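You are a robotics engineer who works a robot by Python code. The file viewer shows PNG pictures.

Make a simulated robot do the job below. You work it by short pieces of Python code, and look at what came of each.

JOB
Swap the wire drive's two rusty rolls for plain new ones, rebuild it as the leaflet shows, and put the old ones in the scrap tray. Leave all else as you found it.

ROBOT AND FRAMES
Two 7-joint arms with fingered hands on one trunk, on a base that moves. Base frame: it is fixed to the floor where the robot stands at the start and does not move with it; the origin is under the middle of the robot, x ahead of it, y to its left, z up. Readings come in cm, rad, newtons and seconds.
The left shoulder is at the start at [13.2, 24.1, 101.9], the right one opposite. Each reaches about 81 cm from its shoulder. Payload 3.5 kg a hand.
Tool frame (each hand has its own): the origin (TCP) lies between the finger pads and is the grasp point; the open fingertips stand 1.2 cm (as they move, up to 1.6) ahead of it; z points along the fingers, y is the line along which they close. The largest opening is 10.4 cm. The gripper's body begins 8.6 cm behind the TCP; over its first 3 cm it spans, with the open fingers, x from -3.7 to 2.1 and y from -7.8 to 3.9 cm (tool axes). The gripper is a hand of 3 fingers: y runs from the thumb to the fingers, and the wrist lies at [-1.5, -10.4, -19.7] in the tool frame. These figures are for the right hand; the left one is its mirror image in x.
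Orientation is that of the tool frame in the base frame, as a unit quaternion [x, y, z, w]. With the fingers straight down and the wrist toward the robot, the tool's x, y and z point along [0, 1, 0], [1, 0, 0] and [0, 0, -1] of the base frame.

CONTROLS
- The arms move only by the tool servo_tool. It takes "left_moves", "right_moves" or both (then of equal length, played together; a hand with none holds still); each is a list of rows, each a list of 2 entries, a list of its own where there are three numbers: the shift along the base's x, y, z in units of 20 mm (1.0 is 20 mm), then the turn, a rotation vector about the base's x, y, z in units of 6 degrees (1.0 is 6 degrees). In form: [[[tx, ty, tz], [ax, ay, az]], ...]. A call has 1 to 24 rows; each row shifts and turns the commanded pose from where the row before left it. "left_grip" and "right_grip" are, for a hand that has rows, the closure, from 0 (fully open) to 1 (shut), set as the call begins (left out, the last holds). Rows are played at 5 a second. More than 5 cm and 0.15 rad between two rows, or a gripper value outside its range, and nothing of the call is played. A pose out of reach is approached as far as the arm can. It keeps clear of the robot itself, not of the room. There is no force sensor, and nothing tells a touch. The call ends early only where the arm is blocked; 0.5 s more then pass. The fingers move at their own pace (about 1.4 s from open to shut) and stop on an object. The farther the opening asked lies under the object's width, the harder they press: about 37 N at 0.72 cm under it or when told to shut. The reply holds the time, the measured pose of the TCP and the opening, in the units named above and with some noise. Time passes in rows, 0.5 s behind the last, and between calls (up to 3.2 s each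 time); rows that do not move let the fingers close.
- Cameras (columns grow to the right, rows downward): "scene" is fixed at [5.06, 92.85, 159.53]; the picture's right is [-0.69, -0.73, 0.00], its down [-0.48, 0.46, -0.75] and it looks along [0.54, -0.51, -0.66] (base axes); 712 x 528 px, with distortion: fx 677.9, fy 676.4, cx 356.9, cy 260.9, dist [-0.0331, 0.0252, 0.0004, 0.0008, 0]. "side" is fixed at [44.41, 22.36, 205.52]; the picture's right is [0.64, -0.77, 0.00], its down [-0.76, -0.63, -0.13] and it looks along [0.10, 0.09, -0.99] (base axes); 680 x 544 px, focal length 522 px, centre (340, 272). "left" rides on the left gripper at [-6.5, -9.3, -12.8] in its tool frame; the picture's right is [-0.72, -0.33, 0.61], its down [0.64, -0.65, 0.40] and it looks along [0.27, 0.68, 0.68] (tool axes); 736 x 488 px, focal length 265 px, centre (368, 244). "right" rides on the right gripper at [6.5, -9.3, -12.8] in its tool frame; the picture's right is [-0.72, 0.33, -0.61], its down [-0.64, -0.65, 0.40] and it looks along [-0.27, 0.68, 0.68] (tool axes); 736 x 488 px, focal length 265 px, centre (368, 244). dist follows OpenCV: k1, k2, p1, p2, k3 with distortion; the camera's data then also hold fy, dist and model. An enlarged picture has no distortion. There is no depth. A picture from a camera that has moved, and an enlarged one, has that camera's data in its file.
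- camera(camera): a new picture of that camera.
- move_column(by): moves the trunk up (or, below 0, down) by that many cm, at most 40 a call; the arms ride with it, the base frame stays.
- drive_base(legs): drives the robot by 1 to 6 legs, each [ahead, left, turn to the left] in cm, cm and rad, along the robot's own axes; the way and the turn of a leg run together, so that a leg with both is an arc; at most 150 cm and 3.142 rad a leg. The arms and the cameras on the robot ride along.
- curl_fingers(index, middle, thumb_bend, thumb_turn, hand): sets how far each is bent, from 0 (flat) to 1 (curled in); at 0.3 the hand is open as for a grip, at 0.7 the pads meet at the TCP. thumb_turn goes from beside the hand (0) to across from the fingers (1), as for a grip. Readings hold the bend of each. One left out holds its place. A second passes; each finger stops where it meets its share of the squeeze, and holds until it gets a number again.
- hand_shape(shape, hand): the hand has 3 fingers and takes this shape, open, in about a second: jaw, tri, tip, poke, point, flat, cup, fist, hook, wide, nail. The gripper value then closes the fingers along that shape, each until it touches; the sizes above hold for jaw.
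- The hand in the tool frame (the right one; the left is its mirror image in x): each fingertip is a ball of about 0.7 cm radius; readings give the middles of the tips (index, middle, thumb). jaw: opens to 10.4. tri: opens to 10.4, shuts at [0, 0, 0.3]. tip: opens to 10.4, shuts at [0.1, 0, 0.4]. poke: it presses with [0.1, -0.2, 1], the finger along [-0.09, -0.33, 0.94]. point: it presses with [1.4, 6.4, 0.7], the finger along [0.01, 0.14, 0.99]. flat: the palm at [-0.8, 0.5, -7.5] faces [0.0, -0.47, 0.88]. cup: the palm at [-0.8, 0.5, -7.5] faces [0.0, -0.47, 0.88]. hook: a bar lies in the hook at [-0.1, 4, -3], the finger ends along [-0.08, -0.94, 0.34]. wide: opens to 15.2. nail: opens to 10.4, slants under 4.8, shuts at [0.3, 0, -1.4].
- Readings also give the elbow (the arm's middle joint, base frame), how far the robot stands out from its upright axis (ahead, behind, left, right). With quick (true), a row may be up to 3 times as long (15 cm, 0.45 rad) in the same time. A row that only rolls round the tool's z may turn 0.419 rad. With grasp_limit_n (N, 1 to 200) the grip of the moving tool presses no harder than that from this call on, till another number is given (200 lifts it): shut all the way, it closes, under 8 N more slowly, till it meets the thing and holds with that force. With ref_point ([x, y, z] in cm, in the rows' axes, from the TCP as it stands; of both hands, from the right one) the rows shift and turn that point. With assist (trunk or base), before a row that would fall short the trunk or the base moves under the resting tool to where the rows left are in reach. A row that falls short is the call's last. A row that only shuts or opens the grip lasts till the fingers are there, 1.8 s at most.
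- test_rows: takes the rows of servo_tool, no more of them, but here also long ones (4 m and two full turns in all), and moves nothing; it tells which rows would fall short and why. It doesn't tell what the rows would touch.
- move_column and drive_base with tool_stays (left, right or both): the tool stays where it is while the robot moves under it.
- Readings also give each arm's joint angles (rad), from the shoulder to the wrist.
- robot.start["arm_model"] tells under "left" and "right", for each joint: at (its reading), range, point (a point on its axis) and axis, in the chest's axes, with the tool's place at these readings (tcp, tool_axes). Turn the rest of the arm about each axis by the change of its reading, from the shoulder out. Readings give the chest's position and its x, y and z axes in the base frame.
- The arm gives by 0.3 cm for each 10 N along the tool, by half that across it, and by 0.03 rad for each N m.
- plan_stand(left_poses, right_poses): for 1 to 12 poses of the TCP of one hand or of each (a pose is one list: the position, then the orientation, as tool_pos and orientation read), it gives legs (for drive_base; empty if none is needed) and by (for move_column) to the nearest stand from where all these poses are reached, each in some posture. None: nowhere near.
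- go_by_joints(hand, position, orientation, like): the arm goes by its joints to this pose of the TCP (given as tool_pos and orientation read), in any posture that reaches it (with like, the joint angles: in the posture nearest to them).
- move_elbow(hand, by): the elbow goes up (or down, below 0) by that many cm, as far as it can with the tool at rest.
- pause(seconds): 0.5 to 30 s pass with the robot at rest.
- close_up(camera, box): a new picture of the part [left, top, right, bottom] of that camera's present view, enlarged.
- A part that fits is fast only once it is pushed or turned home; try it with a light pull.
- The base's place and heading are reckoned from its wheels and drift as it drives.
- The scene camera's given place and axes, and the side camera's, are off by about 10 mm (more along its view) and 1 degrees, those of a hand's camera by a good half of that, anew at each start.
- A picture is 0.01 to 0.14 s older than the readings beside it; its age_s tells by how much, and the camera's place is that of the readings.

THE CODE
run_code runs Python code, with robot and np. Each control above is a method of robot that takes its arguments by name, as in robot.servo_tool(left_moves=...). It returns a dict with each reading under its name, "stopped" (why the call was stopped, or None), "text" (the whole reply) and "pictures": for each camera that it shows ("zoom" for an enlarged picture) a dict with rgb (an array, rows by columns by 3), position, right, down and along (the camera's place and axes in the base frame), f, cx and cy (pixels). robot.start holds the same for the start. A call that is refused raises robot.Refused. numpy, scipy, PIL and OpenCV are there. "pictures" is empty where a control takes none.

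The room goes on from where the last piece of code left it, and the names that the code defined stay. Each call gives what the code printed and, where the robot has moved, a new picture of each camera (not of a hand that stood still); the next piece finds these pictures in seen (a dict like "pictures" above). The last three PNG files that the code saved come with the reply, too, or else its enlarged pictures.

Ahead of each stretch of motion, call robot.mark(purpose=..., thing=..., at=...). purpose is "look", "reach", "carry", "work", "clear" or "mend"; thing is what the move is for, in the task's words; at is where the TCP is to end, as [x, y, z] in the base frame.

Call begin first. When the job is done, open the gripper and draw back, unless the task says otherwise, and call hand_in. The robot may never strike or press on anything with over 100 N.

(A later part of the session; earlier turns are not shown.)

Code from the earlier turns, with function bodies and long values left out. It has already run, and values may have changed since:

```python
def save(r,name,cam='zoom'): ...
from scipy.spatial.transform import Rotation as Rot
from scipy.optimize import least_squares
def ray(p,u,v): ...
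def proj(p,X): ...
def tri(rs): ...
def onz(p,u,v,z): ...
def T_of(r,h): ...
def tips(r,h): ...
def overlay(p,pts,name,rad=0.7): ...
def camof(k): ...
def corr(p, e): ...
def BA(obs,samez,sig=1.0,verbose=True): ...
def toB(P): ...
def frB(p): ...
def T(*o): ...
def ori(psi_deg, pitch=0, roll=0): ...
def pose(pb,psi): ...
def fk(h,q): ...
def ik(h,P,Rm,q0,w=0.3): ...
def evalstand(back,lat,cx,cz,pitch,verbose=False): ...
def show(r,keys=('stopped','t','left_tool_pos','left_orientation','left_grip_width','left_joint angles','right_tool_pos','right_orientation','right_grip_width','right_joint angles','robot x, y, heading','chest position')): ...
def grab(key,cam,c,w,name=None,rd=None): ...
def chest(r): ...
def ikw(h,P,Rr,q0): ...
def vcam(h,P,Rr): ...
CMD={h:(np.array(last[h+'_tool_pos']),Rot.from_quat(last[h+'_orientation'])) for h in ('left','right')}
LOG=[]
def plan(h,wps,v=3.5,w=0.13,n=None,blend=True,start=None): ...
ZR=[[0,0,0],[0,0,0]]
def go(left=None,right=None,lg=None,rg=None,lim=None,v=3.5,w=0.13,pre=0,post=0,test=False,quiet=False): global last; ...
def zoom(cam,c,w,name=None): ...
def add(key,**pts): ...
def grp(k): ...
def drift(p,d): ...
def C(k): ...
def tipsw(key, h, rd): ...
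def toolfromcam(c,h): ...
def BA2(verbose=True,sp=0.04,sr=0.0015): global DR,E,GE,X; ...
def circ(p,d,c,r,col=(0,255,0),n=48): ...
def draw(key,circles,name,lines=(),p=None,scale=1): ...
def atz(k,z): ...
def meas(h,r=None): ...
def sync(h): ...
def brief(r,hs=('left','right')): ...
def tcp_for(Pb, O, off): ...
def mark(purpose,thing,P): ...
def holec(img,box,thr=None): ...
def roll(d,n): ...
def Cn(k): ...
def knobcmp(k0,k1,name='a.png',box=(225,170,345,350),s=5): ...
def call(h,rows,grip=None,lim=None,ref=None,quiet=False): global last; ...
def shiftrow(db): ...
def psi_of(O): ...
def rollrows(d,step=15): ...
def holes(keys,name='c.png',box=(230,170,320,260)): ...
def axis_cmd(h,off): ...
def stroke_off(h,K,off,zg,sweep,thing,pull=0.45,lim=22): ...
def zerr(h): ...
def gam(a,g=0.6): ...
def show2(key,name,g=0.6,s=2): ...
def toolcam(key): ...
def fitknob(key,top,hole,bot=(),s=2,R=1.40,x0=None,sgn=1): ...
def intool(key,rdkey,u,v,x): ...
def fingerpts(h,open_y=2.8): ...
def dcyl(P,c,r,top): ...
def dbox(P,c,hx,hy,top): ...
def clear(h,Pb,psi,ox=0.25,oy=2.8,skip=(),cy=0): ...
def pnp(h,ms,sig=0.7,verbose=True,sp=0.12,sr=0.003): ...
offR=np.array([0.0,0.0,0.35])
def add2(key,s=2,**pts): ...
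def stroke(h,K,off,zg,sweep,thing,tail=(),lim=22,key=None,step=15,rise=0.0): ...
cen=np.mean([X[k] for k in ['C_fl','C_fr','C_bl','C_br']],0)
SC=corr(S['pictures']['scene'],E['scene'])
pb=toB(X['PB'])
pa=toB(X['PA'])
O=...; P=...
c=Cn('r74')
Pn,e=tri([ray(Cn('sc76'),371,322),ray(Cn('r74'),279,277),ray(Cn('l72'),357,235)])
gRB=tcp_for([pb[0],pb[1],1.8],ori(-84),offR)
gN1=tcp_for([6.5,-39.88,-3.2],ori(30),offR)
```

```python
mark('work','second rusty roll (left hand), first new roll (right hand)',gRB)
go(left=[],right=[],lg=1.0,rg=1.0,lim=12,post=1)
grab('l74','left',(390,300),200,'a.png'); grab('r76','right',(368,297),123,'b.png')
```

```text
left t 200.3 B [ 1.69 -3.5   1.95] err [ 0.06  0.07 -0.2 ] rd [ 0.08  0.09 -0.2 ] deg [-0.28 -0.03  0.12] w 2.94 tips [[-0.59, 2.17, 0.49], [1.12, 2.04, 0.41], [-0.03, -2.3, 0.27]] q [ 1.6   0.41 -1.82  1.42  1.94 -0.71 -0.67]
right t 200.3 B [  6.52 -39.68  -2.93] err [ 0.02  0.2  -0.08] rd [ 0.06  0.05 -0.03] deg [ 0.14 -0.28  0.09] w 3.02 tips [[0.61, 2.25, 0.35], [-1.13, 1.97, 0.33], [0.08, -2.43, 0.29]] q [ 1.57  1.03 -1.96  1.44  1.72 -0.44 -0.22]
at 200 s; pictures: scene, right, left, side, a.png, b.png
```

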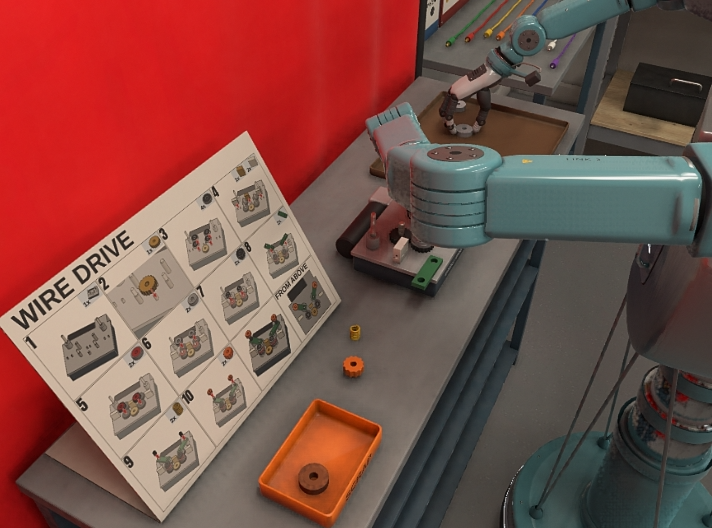

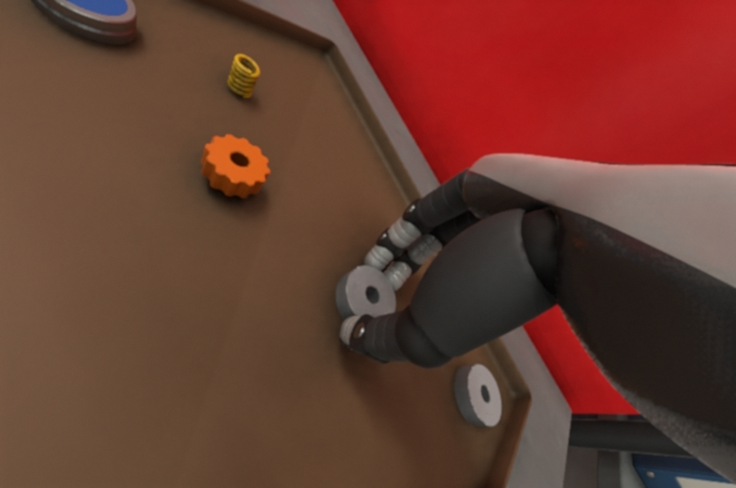

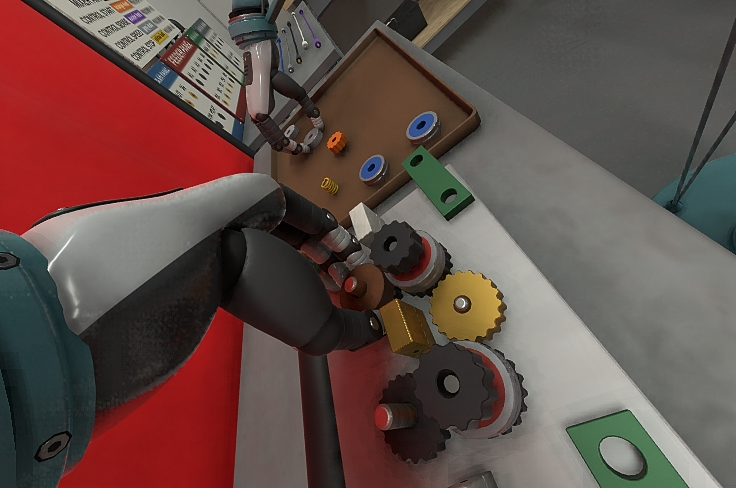

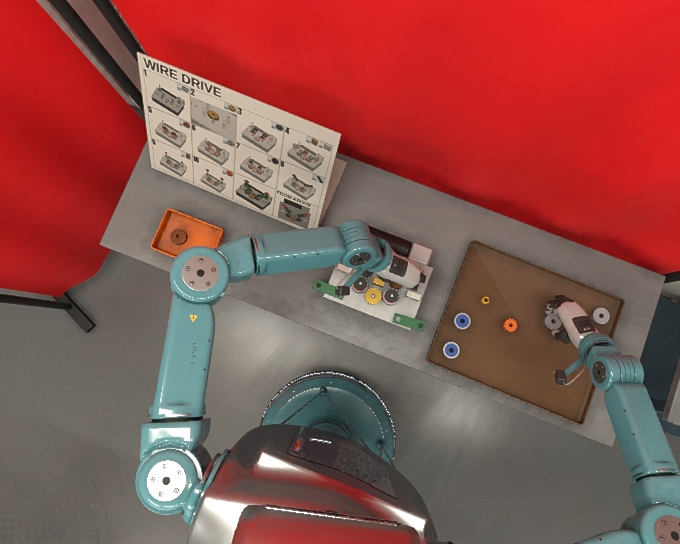

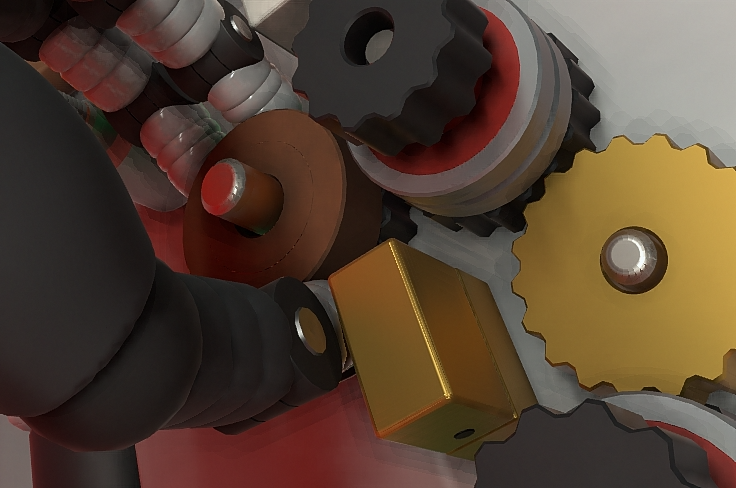

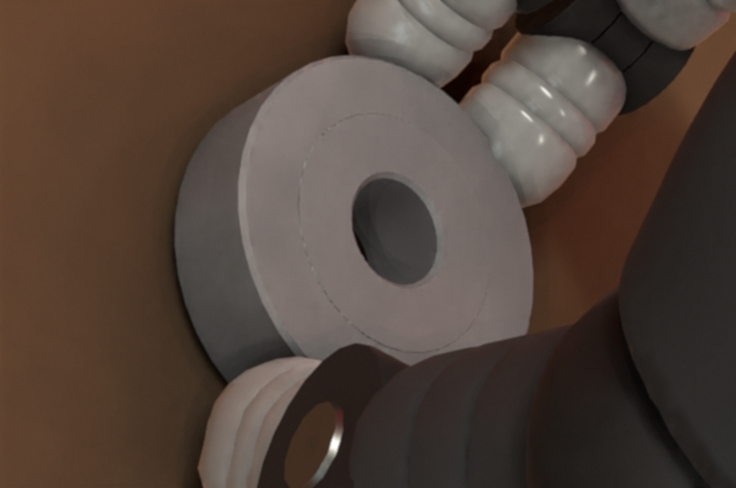

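```python
mark('carry','second rusty roll (left hand), first new roll (right hand)',frB([-6.8,41.4,-2.9]))
PL=CMD['left'][0]; PR=CMD['right'][0]
go(left=[(PL+np.array([0,0,1.2]),ori(-84),0.45),(PL+np.array([0,0,3.2]),ori(-84),0.7)],right=[(PR+np.array([0,0,1.2]),ori(30),0.6),(PR+np.array([0,0,5.0]),ori(30),1.1)])
grab('l75','left',(390,300),200,'a.png'); grab('r77','right',(368,297),123,'b.png')
```

```text
left t 202.0 B [ 1.7  -3.66  5.27] err [ 0.07 -0.08 -0.08] rd [-0.    0.11 -0.19] deg [-0.29  0.01  0.17] w 2.7 tips [[-0.68, 1.97, 0.42], [1.07, 1.84, 0.31], [-0.02, -2.0, 0.16]] q [ 1.64  0.43 -1.8   1.45  1.94 -0.76 -0.64]
right t 202.0 B [  6.61 -39.83   2.08] err [ 0.11  0.05 -0.07] rd [-0.01  0.1   0.03] deg [-0.01 -0.2   0.14] w 2.69 tips [[0.59, 1.97, 0.42], [-1.08, 1.95, 0.3], [-0.03, -1.99, 0.18]] q [ 1.68  1.08 -1.95  1.52  1.7  -0.54 -0.16]
at 202 s; pictures: scene, right, left, side, a.png, b.png
```

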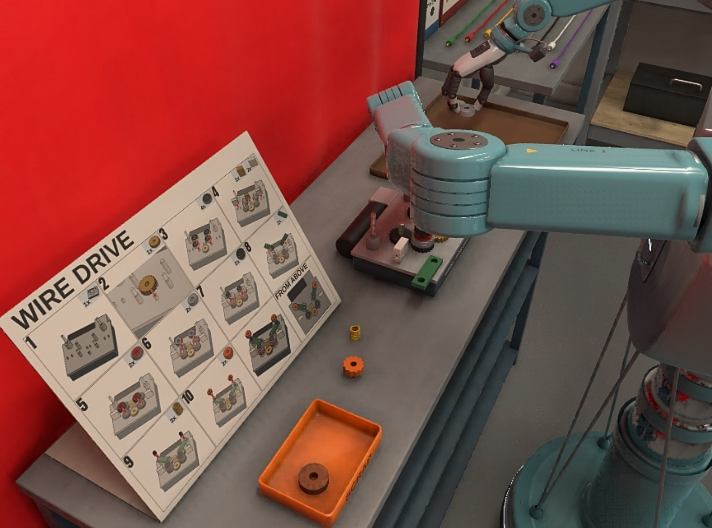

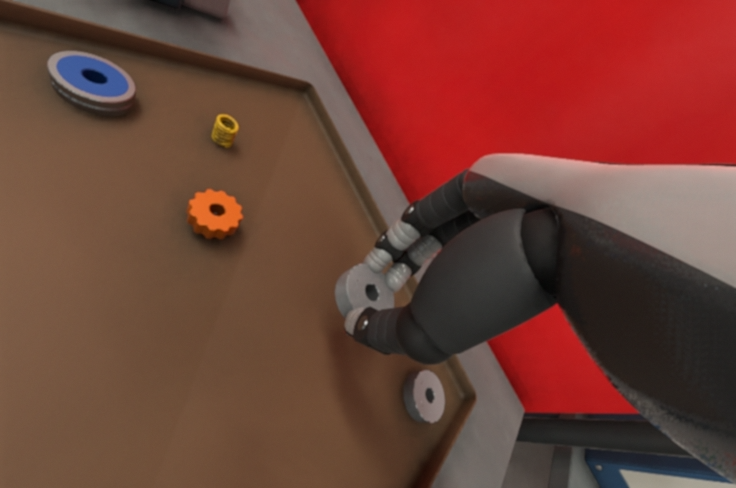

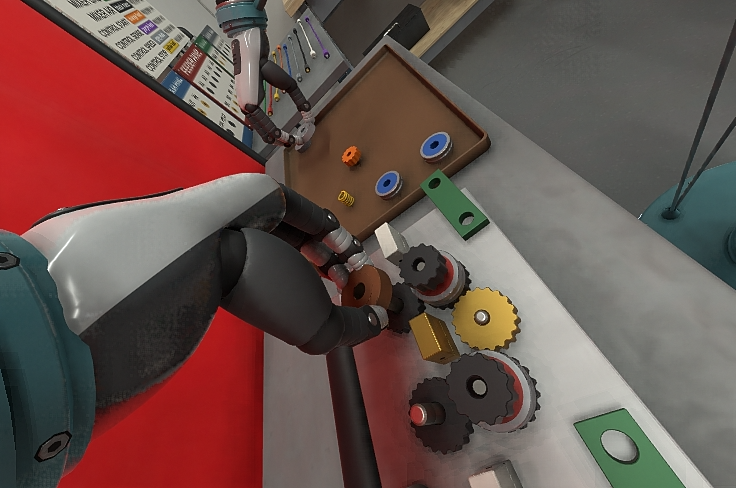

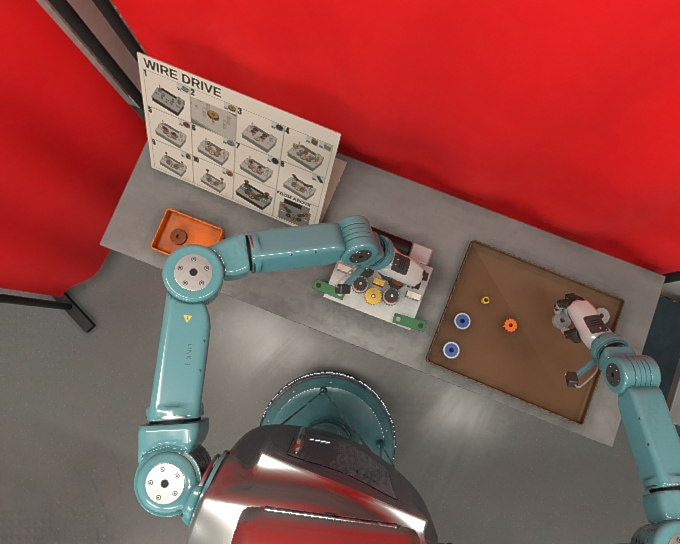

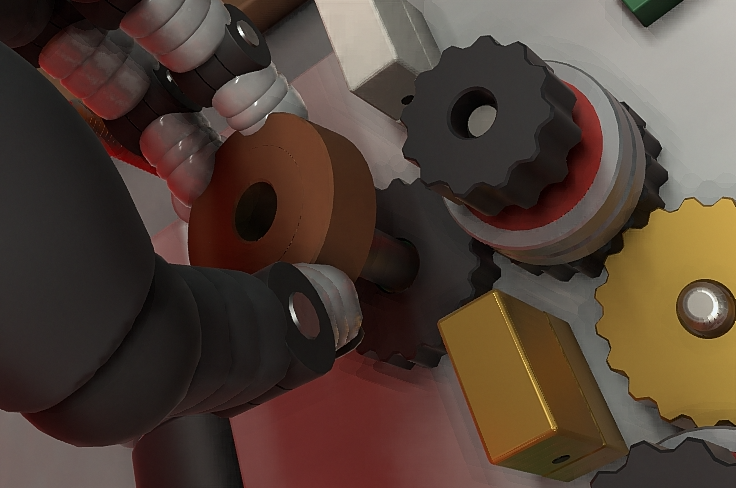

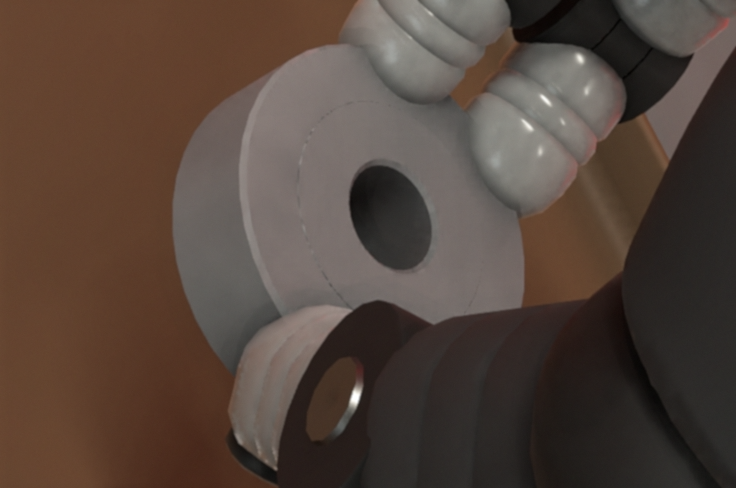

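```python
show2('r75','a.png',0.8); show2('r77','b.png',0.8)
grab('sc77','scene',(467,105),60,'c.png'); grab('l76','left',(303,133),123)
for L in LOG[-40:]: print(L['t'],L['left_grip_width'],L['right_grip_width'],end=' | ')
```

```text
95.6 1.73 5.17 | 96.8 1.65 5.17 | 98.5 3.94 5.17 | 101.9 4.15 5.17 | 103.0 4.15 5.17 | 104.9 2.91 5.17 | 106.9 2.95 5.17 | 111.8 2.95 4.62 | 112.4 2.95 4.62 | 115.7 4.06 4.62 | 119.8 4.06 1.86 | 124.3 4.06 4.14 | 128.8 4.06 1.94 | 133.1 4.06 4.19 | 137.6 4.06 1.79 | 141.9 4.06 4.06 | 146.6 4.06 1.83 | 151.0 4.06 3.89 | 155.6 4.06 1.63 | 156.3 4.06 1.67 | 160.7 4.06 4.15 | 165.6 4.06 1.95 | 169.9 4.06 1.93 | 170.9 4.06 1.93 | 172.2 4.06 3.9 | 175.4 4.06 3.86 | 176.9 4.06 1.02 | 180.4 4.06 0.62 | 181.4 4.06 0.53 | 182.9 4.06 3.17 | 186.0 4.06 3.17 | 187.1 4.06 1.75 | 189.5 4.06 1.7 | 191.8 4.06 1.7 | 192.6 4.06 1.64 | 193.9 4.06 3.98 | 197.8 4.06 4.98 | 199.0 4.06 4.98 | 200.3 2.94 3.02 | 202.0 2.7 2.69 |
at 202 s; pictures: a.png, b.png, c.png
```

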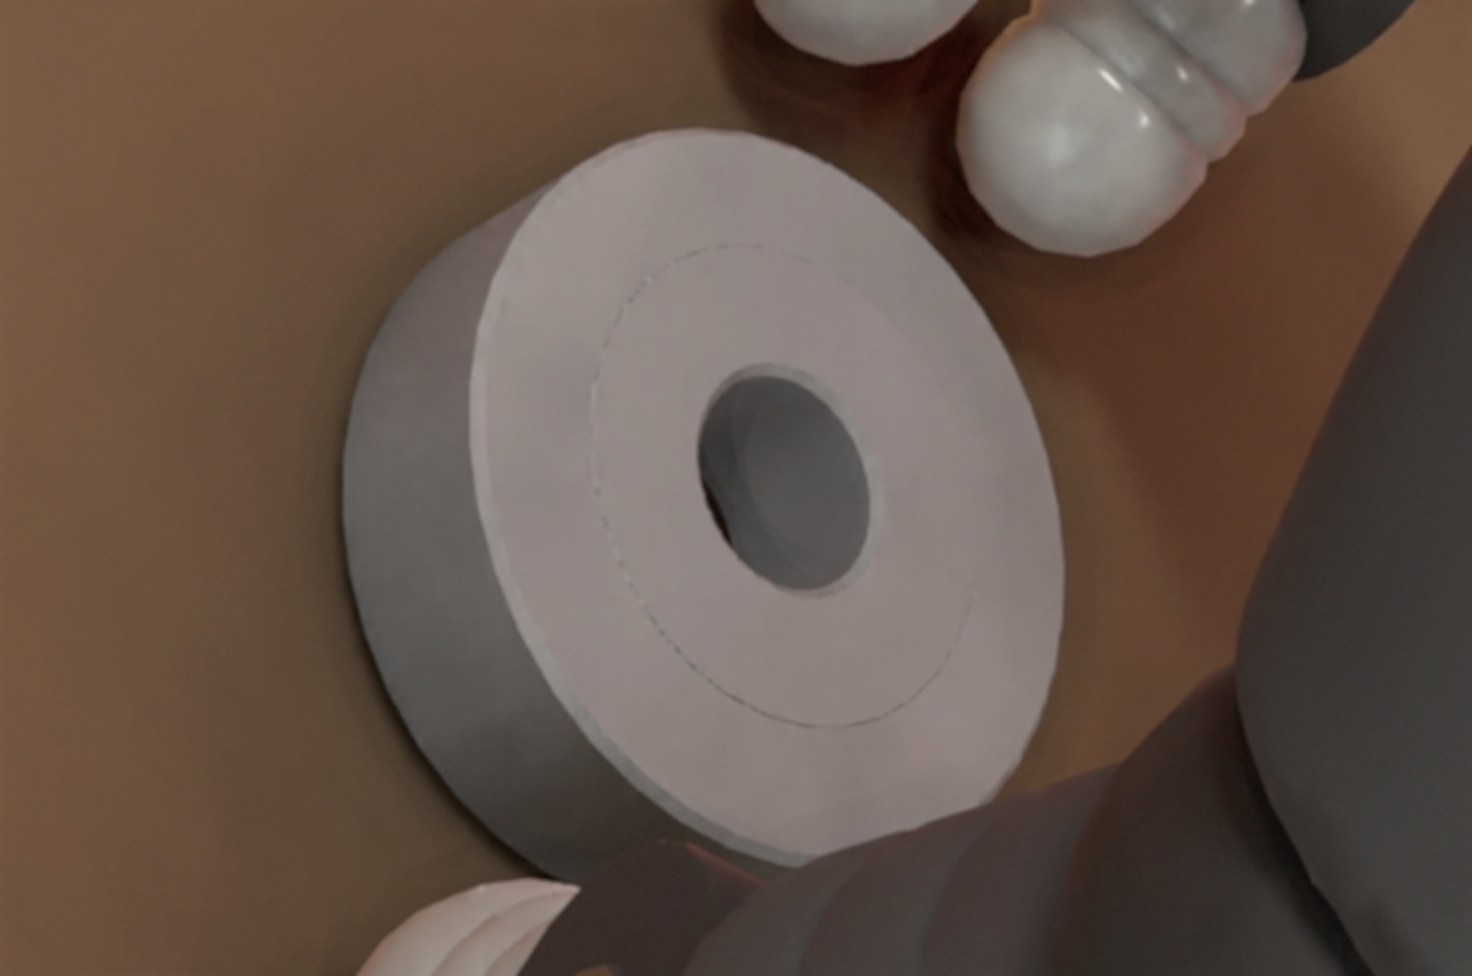

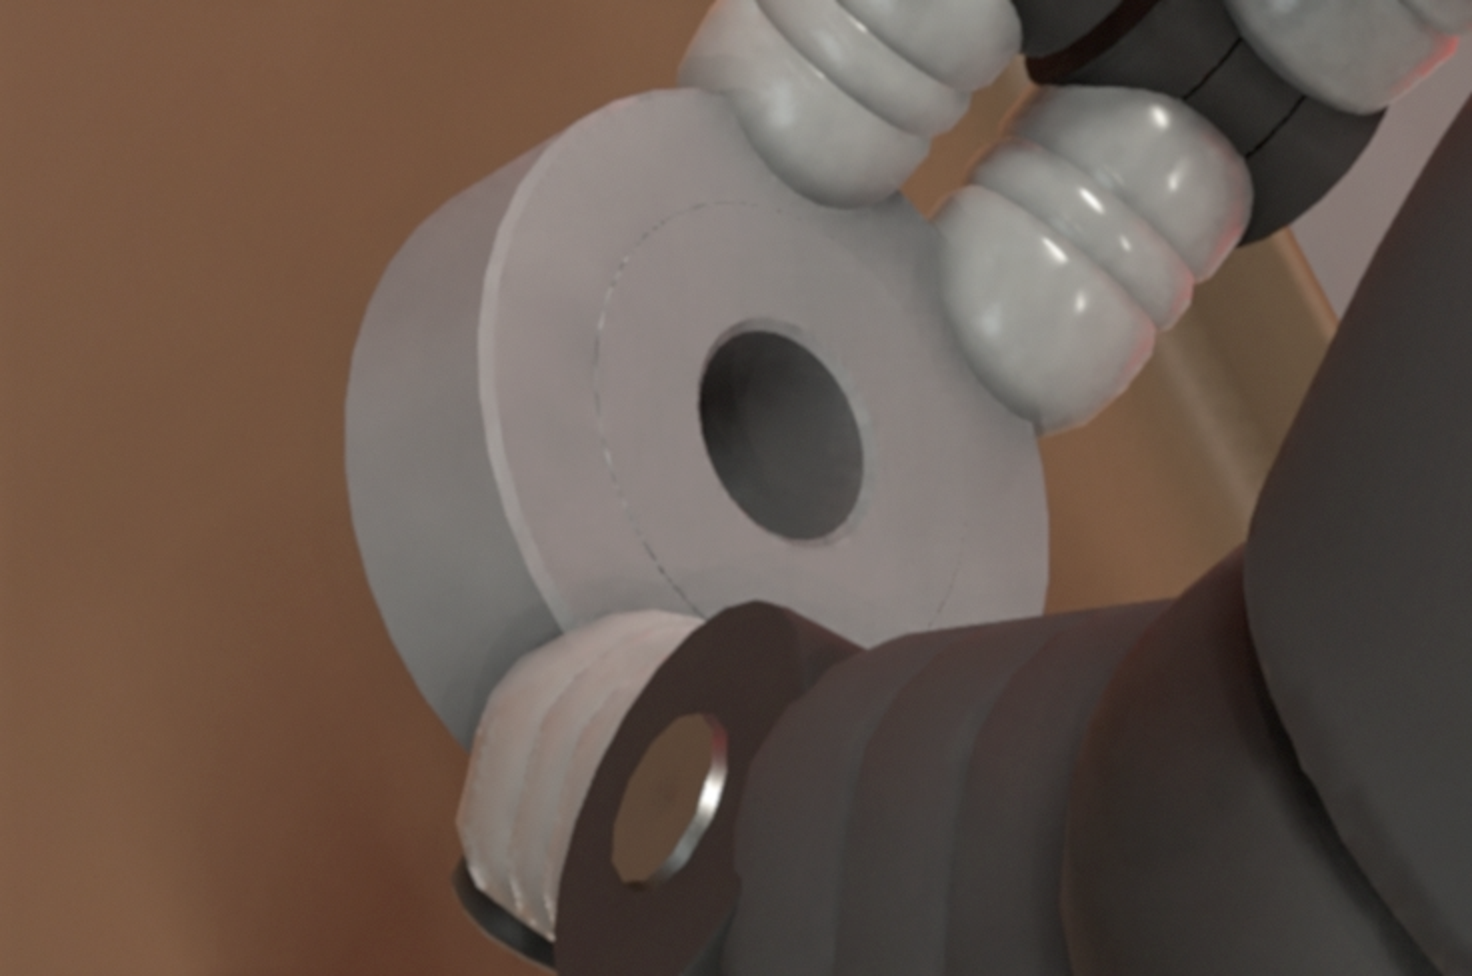

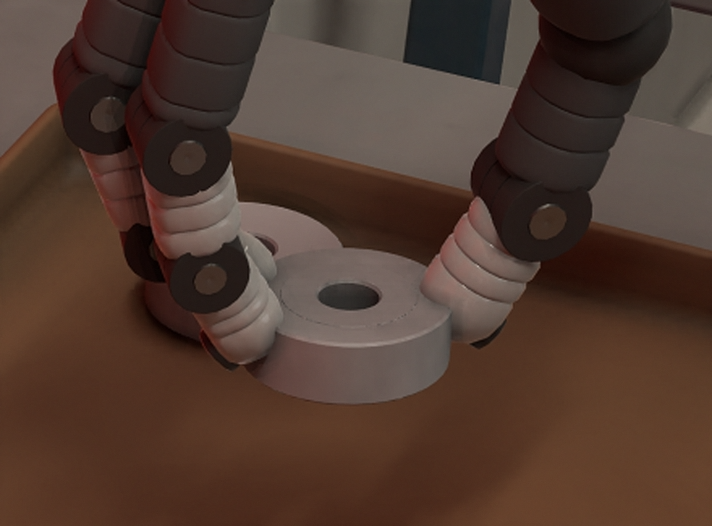

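```python
def cdist(p,c,Rk,r,z,pts):
    t=np.linspace(0,2*np.pi,721); P=c+Rk.apply(np.c_[r*np.cos(t),r*np.sin(t),np.full_like(t,z)])
    uv=proj(p,P).T; out=[]; cc=uv.mean(0)
    for q in pts:
        d=np.linalg.norm(uv[:-1]-q,axis=1); i=d.argmin(); tg=uv[i+1]-uv[i-1 if i else -2]; tg/=np.linalg.norm(tg); n=np.array([tg[1],-tg[0]])
        out.append((q-uv[i])@n)
    return out
def S2(pts,s=2): return (np.array(pts,float)+.5)/s-.5
RP=dict(near=(1.83,0.06),far=(1.78,0.0),ring=(1.15,0.0),bot=(1.83,1.14),hole=(0.53,0.03))
def fitroll(key,D,s=2,rp=None,x0=(0,0,0,0,0),cam=None,extra=None):
    rp=rp or RP; p=cam or toolcam(key)
    def res(x):
        Rk=Rot.from_rotvec([x[3],x[4],0]); r=[]
        for k in D: r+=cdist(p,x[:3],Rk,*rp[k],S2(D[k],s))
        return np.array(r)
    so=least_squares(res,np.array(x0,float)+1e-3,x_scale=[.1,.1,.1,.02,.02]); x=so.x; n=Rot.from_rotvec([x[3],x[4],0]).apply([0,0,1])
    sd=np.sqrt(np.diag(np.linalg.inv(so.jac.T@so.jac)))*0.7
    print(key,'top centre',x[:3].round(2),'axis',n.round(3),'tilt',np.degrees(np.arccos(n[2])).round(1),'rms',np.sqrt(np.mean(so.fun**2)).round(2),'sd',sd.round(3))
    return x[:3],n
D75=dict(near=[(545,195),(490,285),(470,400),(485,540),(540,665),(620,775),(720,845),(790,865)],far=[(640,137),(720,128),(820,160),(920,235),(1000,345),(1048,460),(1064,570),(1052,690),(1010,780)],
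 ring=[(740,245),(650,280),(605,345),(592,430),(600,510),(640,600),(700,672),(770,715),(830,727),(900,707),(950,655),(972,600)],bot=[(450,245),(375,335),(345,450),(345,540),(375,660),(440,770),(520,860)],
 hole=[(765,376),(715,400),(698,455),(712,520),(755,572),(805,591),(855,560),(871,505),(855,445),(815,395)])
D77=dict(near=[(555,140),(505,215),(480,310),(480,400),(500,500),(555,620)],far=[(620,102),(680,88),(920,210),(1040,450),(1049,530),(1045,600)],
 ring=[(725,202),(650,230),(607,295),(597,370),(608,455),(645,545),(690,607),(935,615),(958,565)],bot=[(440,207),(375,290),(347,390),(348,490),(375,600),(420,695),(465,750)],
 hole=[(760,331),(715,355),(699,410),(715,475),(755,522),(805,540),(850,510),(863,455),(848,398),(810,350)])
# calibrate radii on r75: level, top at known height
p=toolcam('r75')
def res(x):
    Rk=Rot.from_rotvec([x[8],x[9],0]); c=np.array([x[0],x[1],x[10]]); rp=dict(near=(x[2],x[3]),far=(x[2]-x[3],0),ring=(x[4],0),bot=(x[2],x[5]),hole=(x[6],x[7])); r=[]
    for k in D75: r+=cdist(p,c,Rk,*rp[k],S2(D75[k]))
    return np.r_[r,(x[10]+0.03)/0.02]
so=least_squares(res,[0.01,0.01,1.83,0.06,1.15,1.14,0.53,0.03,0.001,0.001,-0.03]); x=so.x; print(x.round(3),np.sqrt(np.mean(so.fun**2)))
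RP=dict(near=(x[2],x[3]),far=(x[2]-x[3],0),ring=(x[4],0),bot=(x[2],x[5]),hole=(x[6],x[7]))
fitroll('r75',D75); c77,n77=fitroll('r77',D77)
```

```text
[-0.039 -0.171  1.857  0.033  1.199  1.12   0.537  0.037  0.02   0.
 -0.03 ] 0.7532458765856607
r75 top centre [-0.04 -0.17 -0.03] axis [ 0.   -0.02  1.  ] tilt 1.1 rms 0.76 sd [0.006 0.009 0.012 0.003 0.002]
r77 top centre [0.05 0.08 0.02] axis [ 0.031 -0.047  0.998] tilt 3.2 rms 0.68 sd [0.007 0.011 0.015 0.003 0.003]
at 202 s; pictures: none, as the robot has not moved
```

```python
def level(O,n,bias=np.array([0,-0.01,0])):
    # tool orientation near O for which the part's axis n (tool) points straight down
    n=np.array(n)-bias; n/=np.linalg.norm(n); w=O.apply(n); ax=np.cross(w,[0,0,-1.]); 
    return Rot.from_rotvec(ax/np.linalg.norm(ax)*np.arcsin(np.linalg.norm(ax)))*O
ORA=level(ori(84),n77)
cb=c77+1.15*n77
hovA=tcp_for([pa[0]-0.1,pa[1],4.3],ORA,cb); print(toB(hovA))
PL=CMD['left'][0]
wl=[(frB([1.5,-3.4,8.4]),ori(-84),1.6),(frB([0.8,2,9.2]),ori(-82),3.0),(frB([-4,28,7.5]),ori(-57),3.5),(frB([-6.6,40.3,3.0]),ori(-46),3.2),(frB([-6.8,41.4,-0.8]),ori(-45),2.0),(frB([-6.8,41.4,-2.3]),ori(-45),0.9)]
wr=[(frB([5.8,-35,6.5]),ori(38),2.2),(frB([3,-16,9]),ori(64),3.2),(frB([1.5,2.2,8.9]),ORA,3.0),(hovA+np.array([0,0,2.4]),ORA,1.6),(hovA,ORA,1.1)]
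go(left=wl,right=wr,test=True)
```

```text
[1.5831383  3.53350103 5.47026159]
left 20 every row is in reach
left fingertips at the last pose, as now bent (base frame): [[43.1, 59.2, 86.6], [44.0, 60.8, 86.7], [40.0, 61.6, 86.8]]
right 20 right hand would fall short: row 16 (row 16: the arm would meet the other arm; short by 0.4 cm and 0.0 rad; another posture of the arm reaches the last pose; with assist the robot looks for a place from which the rows are in reach)
right fingertips at the last pose, as now bent (base frame): [[60.2, 29.0, 94.6], [61.9, 29.3, 94.8], [61.6, 25.2, 94.7]]
at 202 s; pictures: scene, side
```

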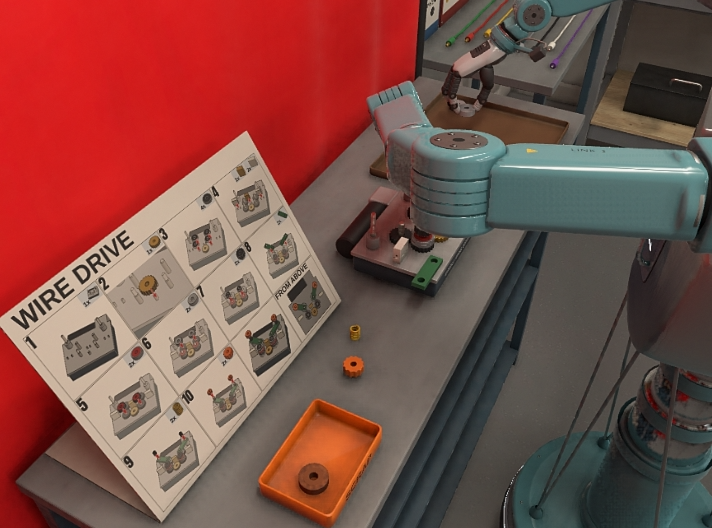

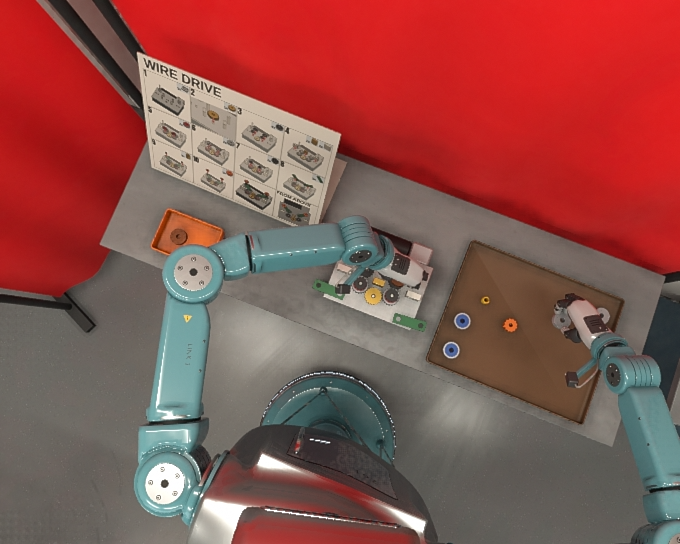

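```python
def test2(wl,wr,v=3.5,w=0.13):
    rl,_=plan('left',wl,v,w); rr,_=plan('right',wr,v,w); N=max(len(rl),len(rr))
    print(len(rl),len(rr),robot.test_rows(left_moves=(rl+[ZR]*(N-len(rl)))[:24],right_moves=(rr+[ZR]*(N-len(rr)))[:24])['text'])
test2(wl,wr)
```

```text
20 19 every row is in reach
left fingertips at the last pose, as now bent (base frame): [[43.1, 59.2, 86.6], [44.0, 60.8, 86.7], [40.0, 61.6, 86.8]]
right fingertips at the last pose, as now bent (base frame): [[60.2, 29.0, 94.6], [61.9, 29.3, 94.8], [61.6, 25.2, 94.7]]
at 202 s; pictures: scene, side
```

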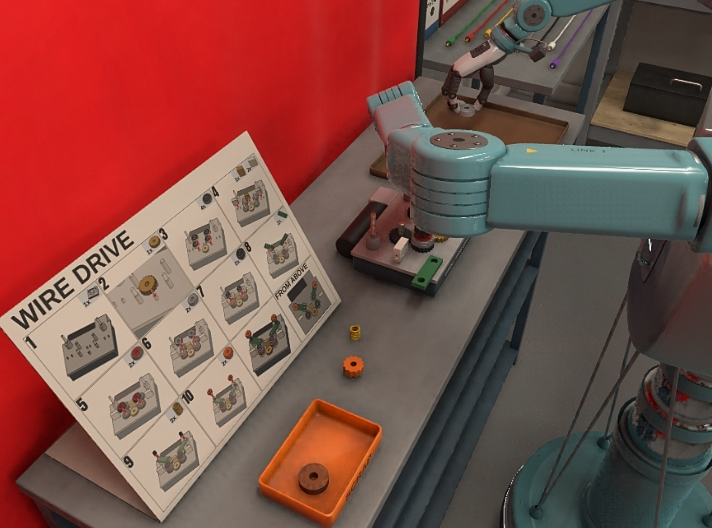

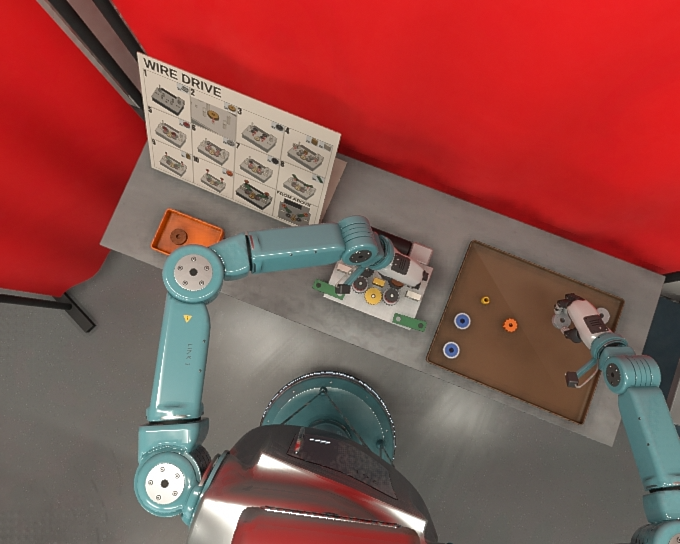

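```python
go(left=wl,right=wr)
grab('r78','right',(368,297),123); show2('r78','a.png',0.8); grab('r79','right',(320,320),260); show2('r79','b.png',0.75); grab('sc78','scene',tuple(proj(SC,frB([1.6,3.6,4]))),100,'c.png')
```

```text
left t 206.4 B [-6.67 41.37 -2.37] err [ 0.13 -0.03 -0.07] rd [ 0.01  0.04 -0.16] deg [-0.02 -0.26 -0.16] w 2.53 tips [[-0.71, 1.75, 0.39], [1.07, 1.84, 0.31], [-0.09, -1.97, 0.23]] q [ 1.5   1.47 -1.91  1.53  2.29 -0.66 -1.22]
right t 206.4 B [1.49 3.67 5.35] err [-0.09  0.14 -0.12] rd [-0.12  0.06 -0.1 ] deg [ 0.16  0.09 -0.24] w 2.52 tips [[0.59, 1.97, 0.42], [-1.08, 1.95, 0.3], [0.06, -1.95, 0.36]] q [ 1.62  0.15 -1.76  1.28  1.85 -0.71 -0.49]
at 206 s; pictures: scene, right, left, side, a.png, b.png, c.png
```

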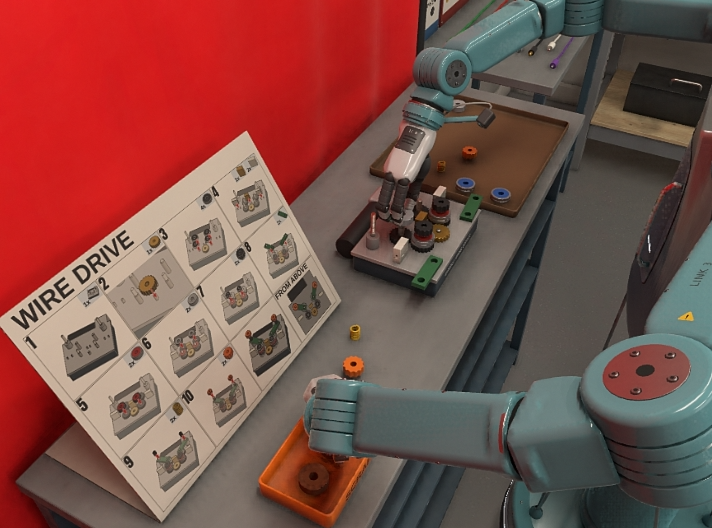

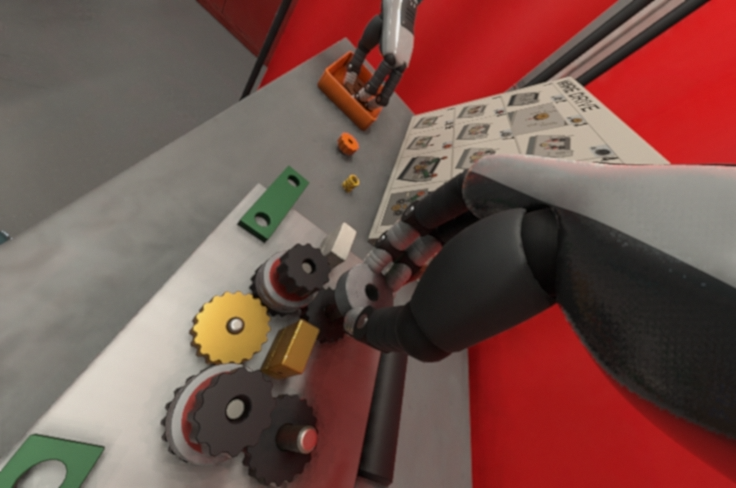

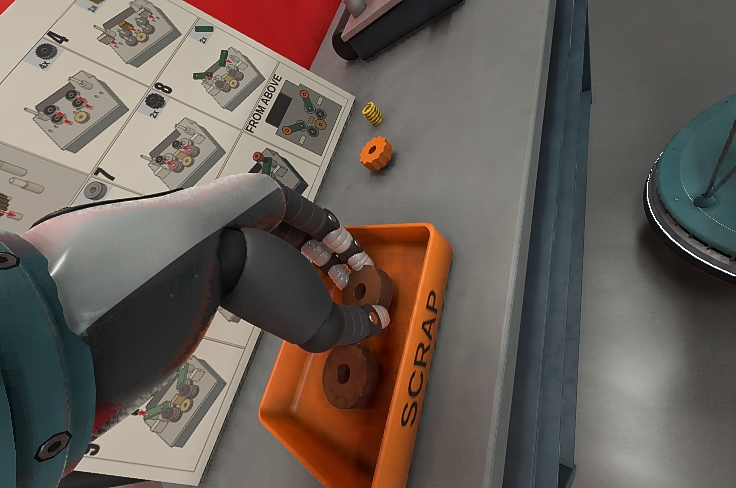

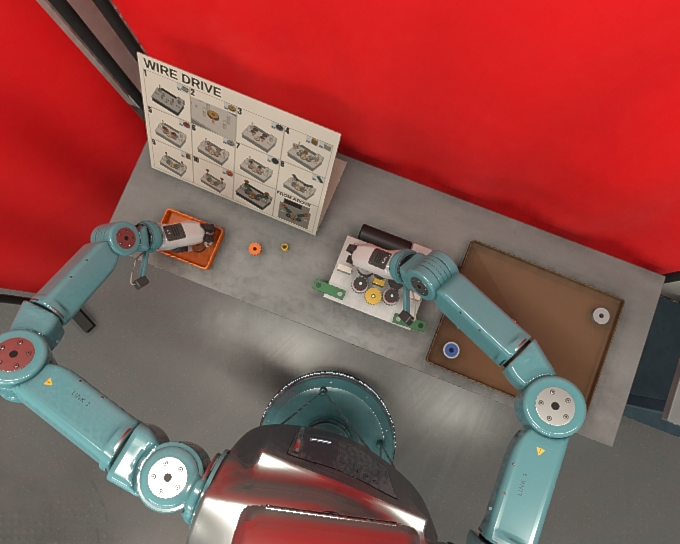

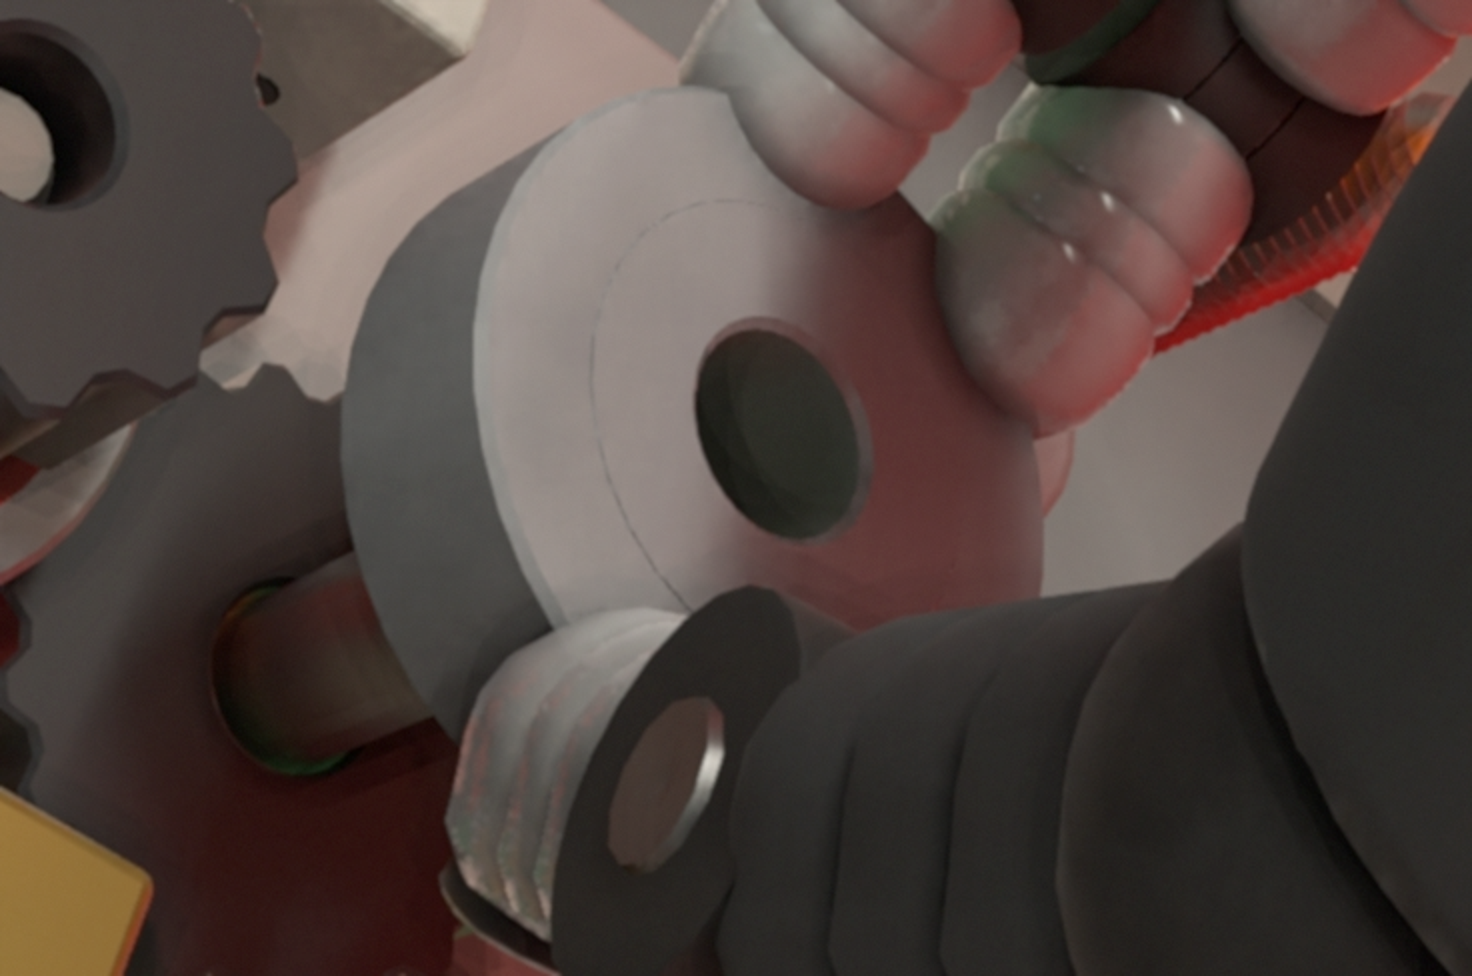

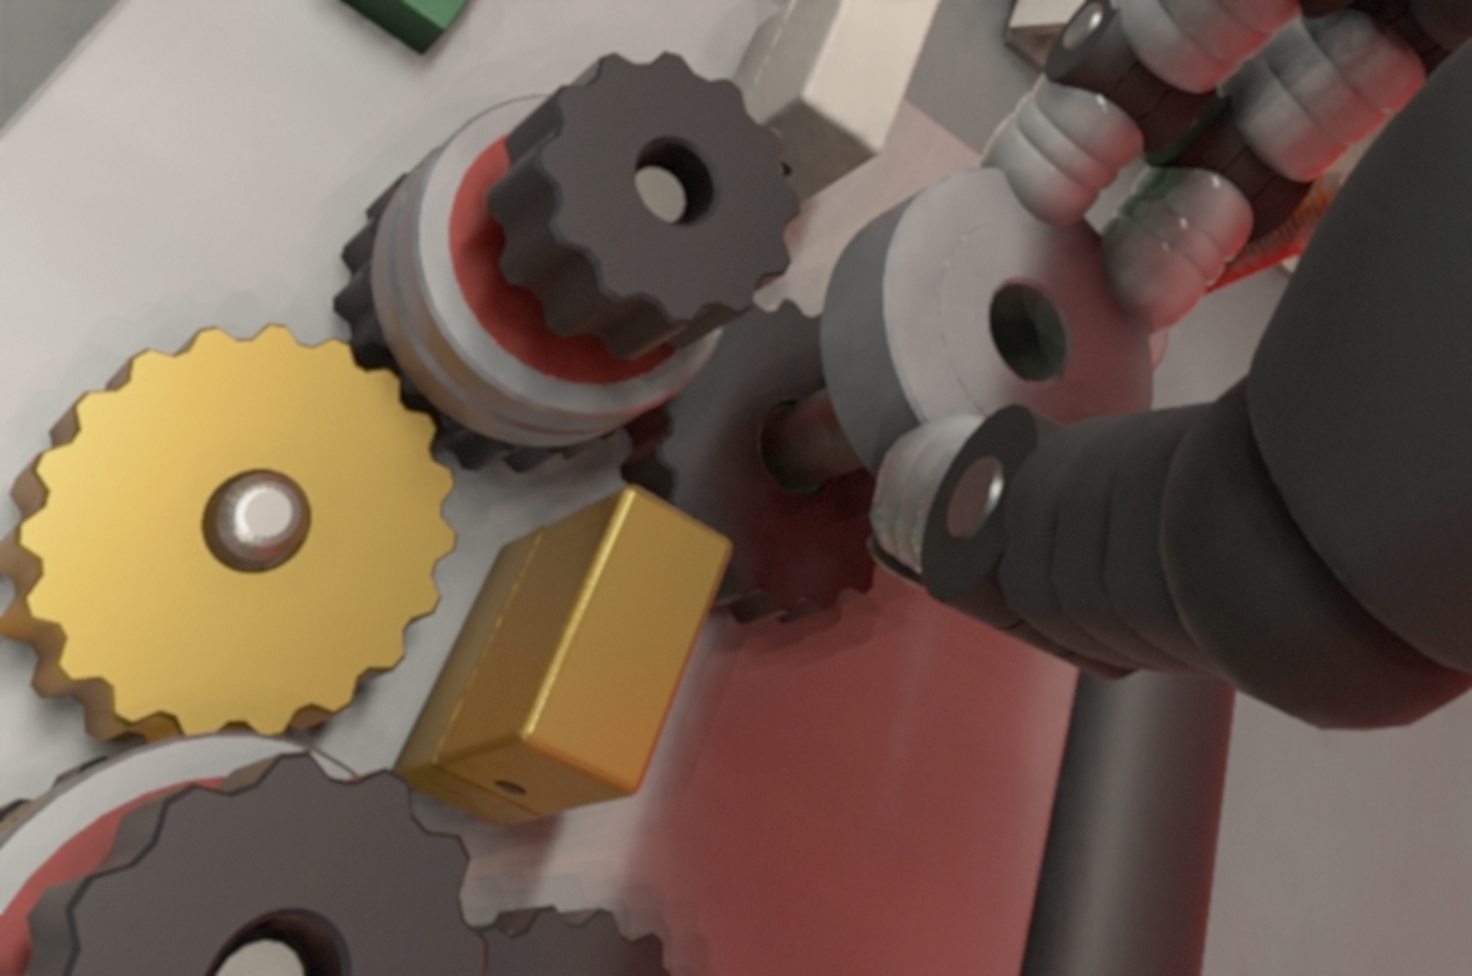

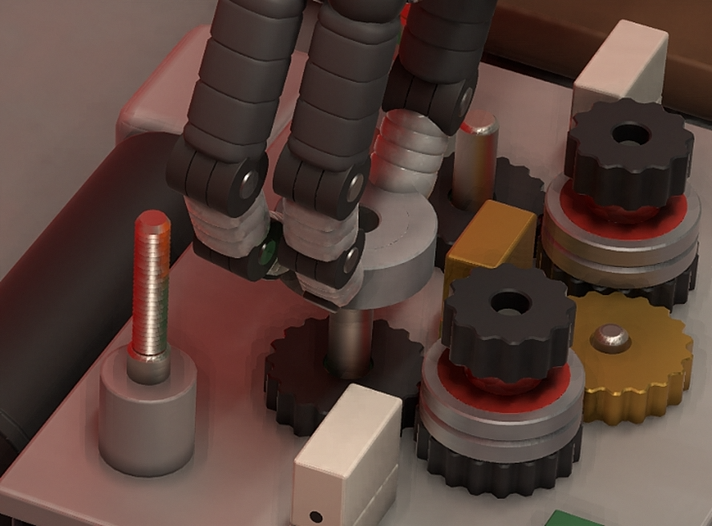

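```python
grab('r80','right',(270,415),160); show2('r80','a.png',0.75)
```

```text
at 206 s; pictures: a.png
```

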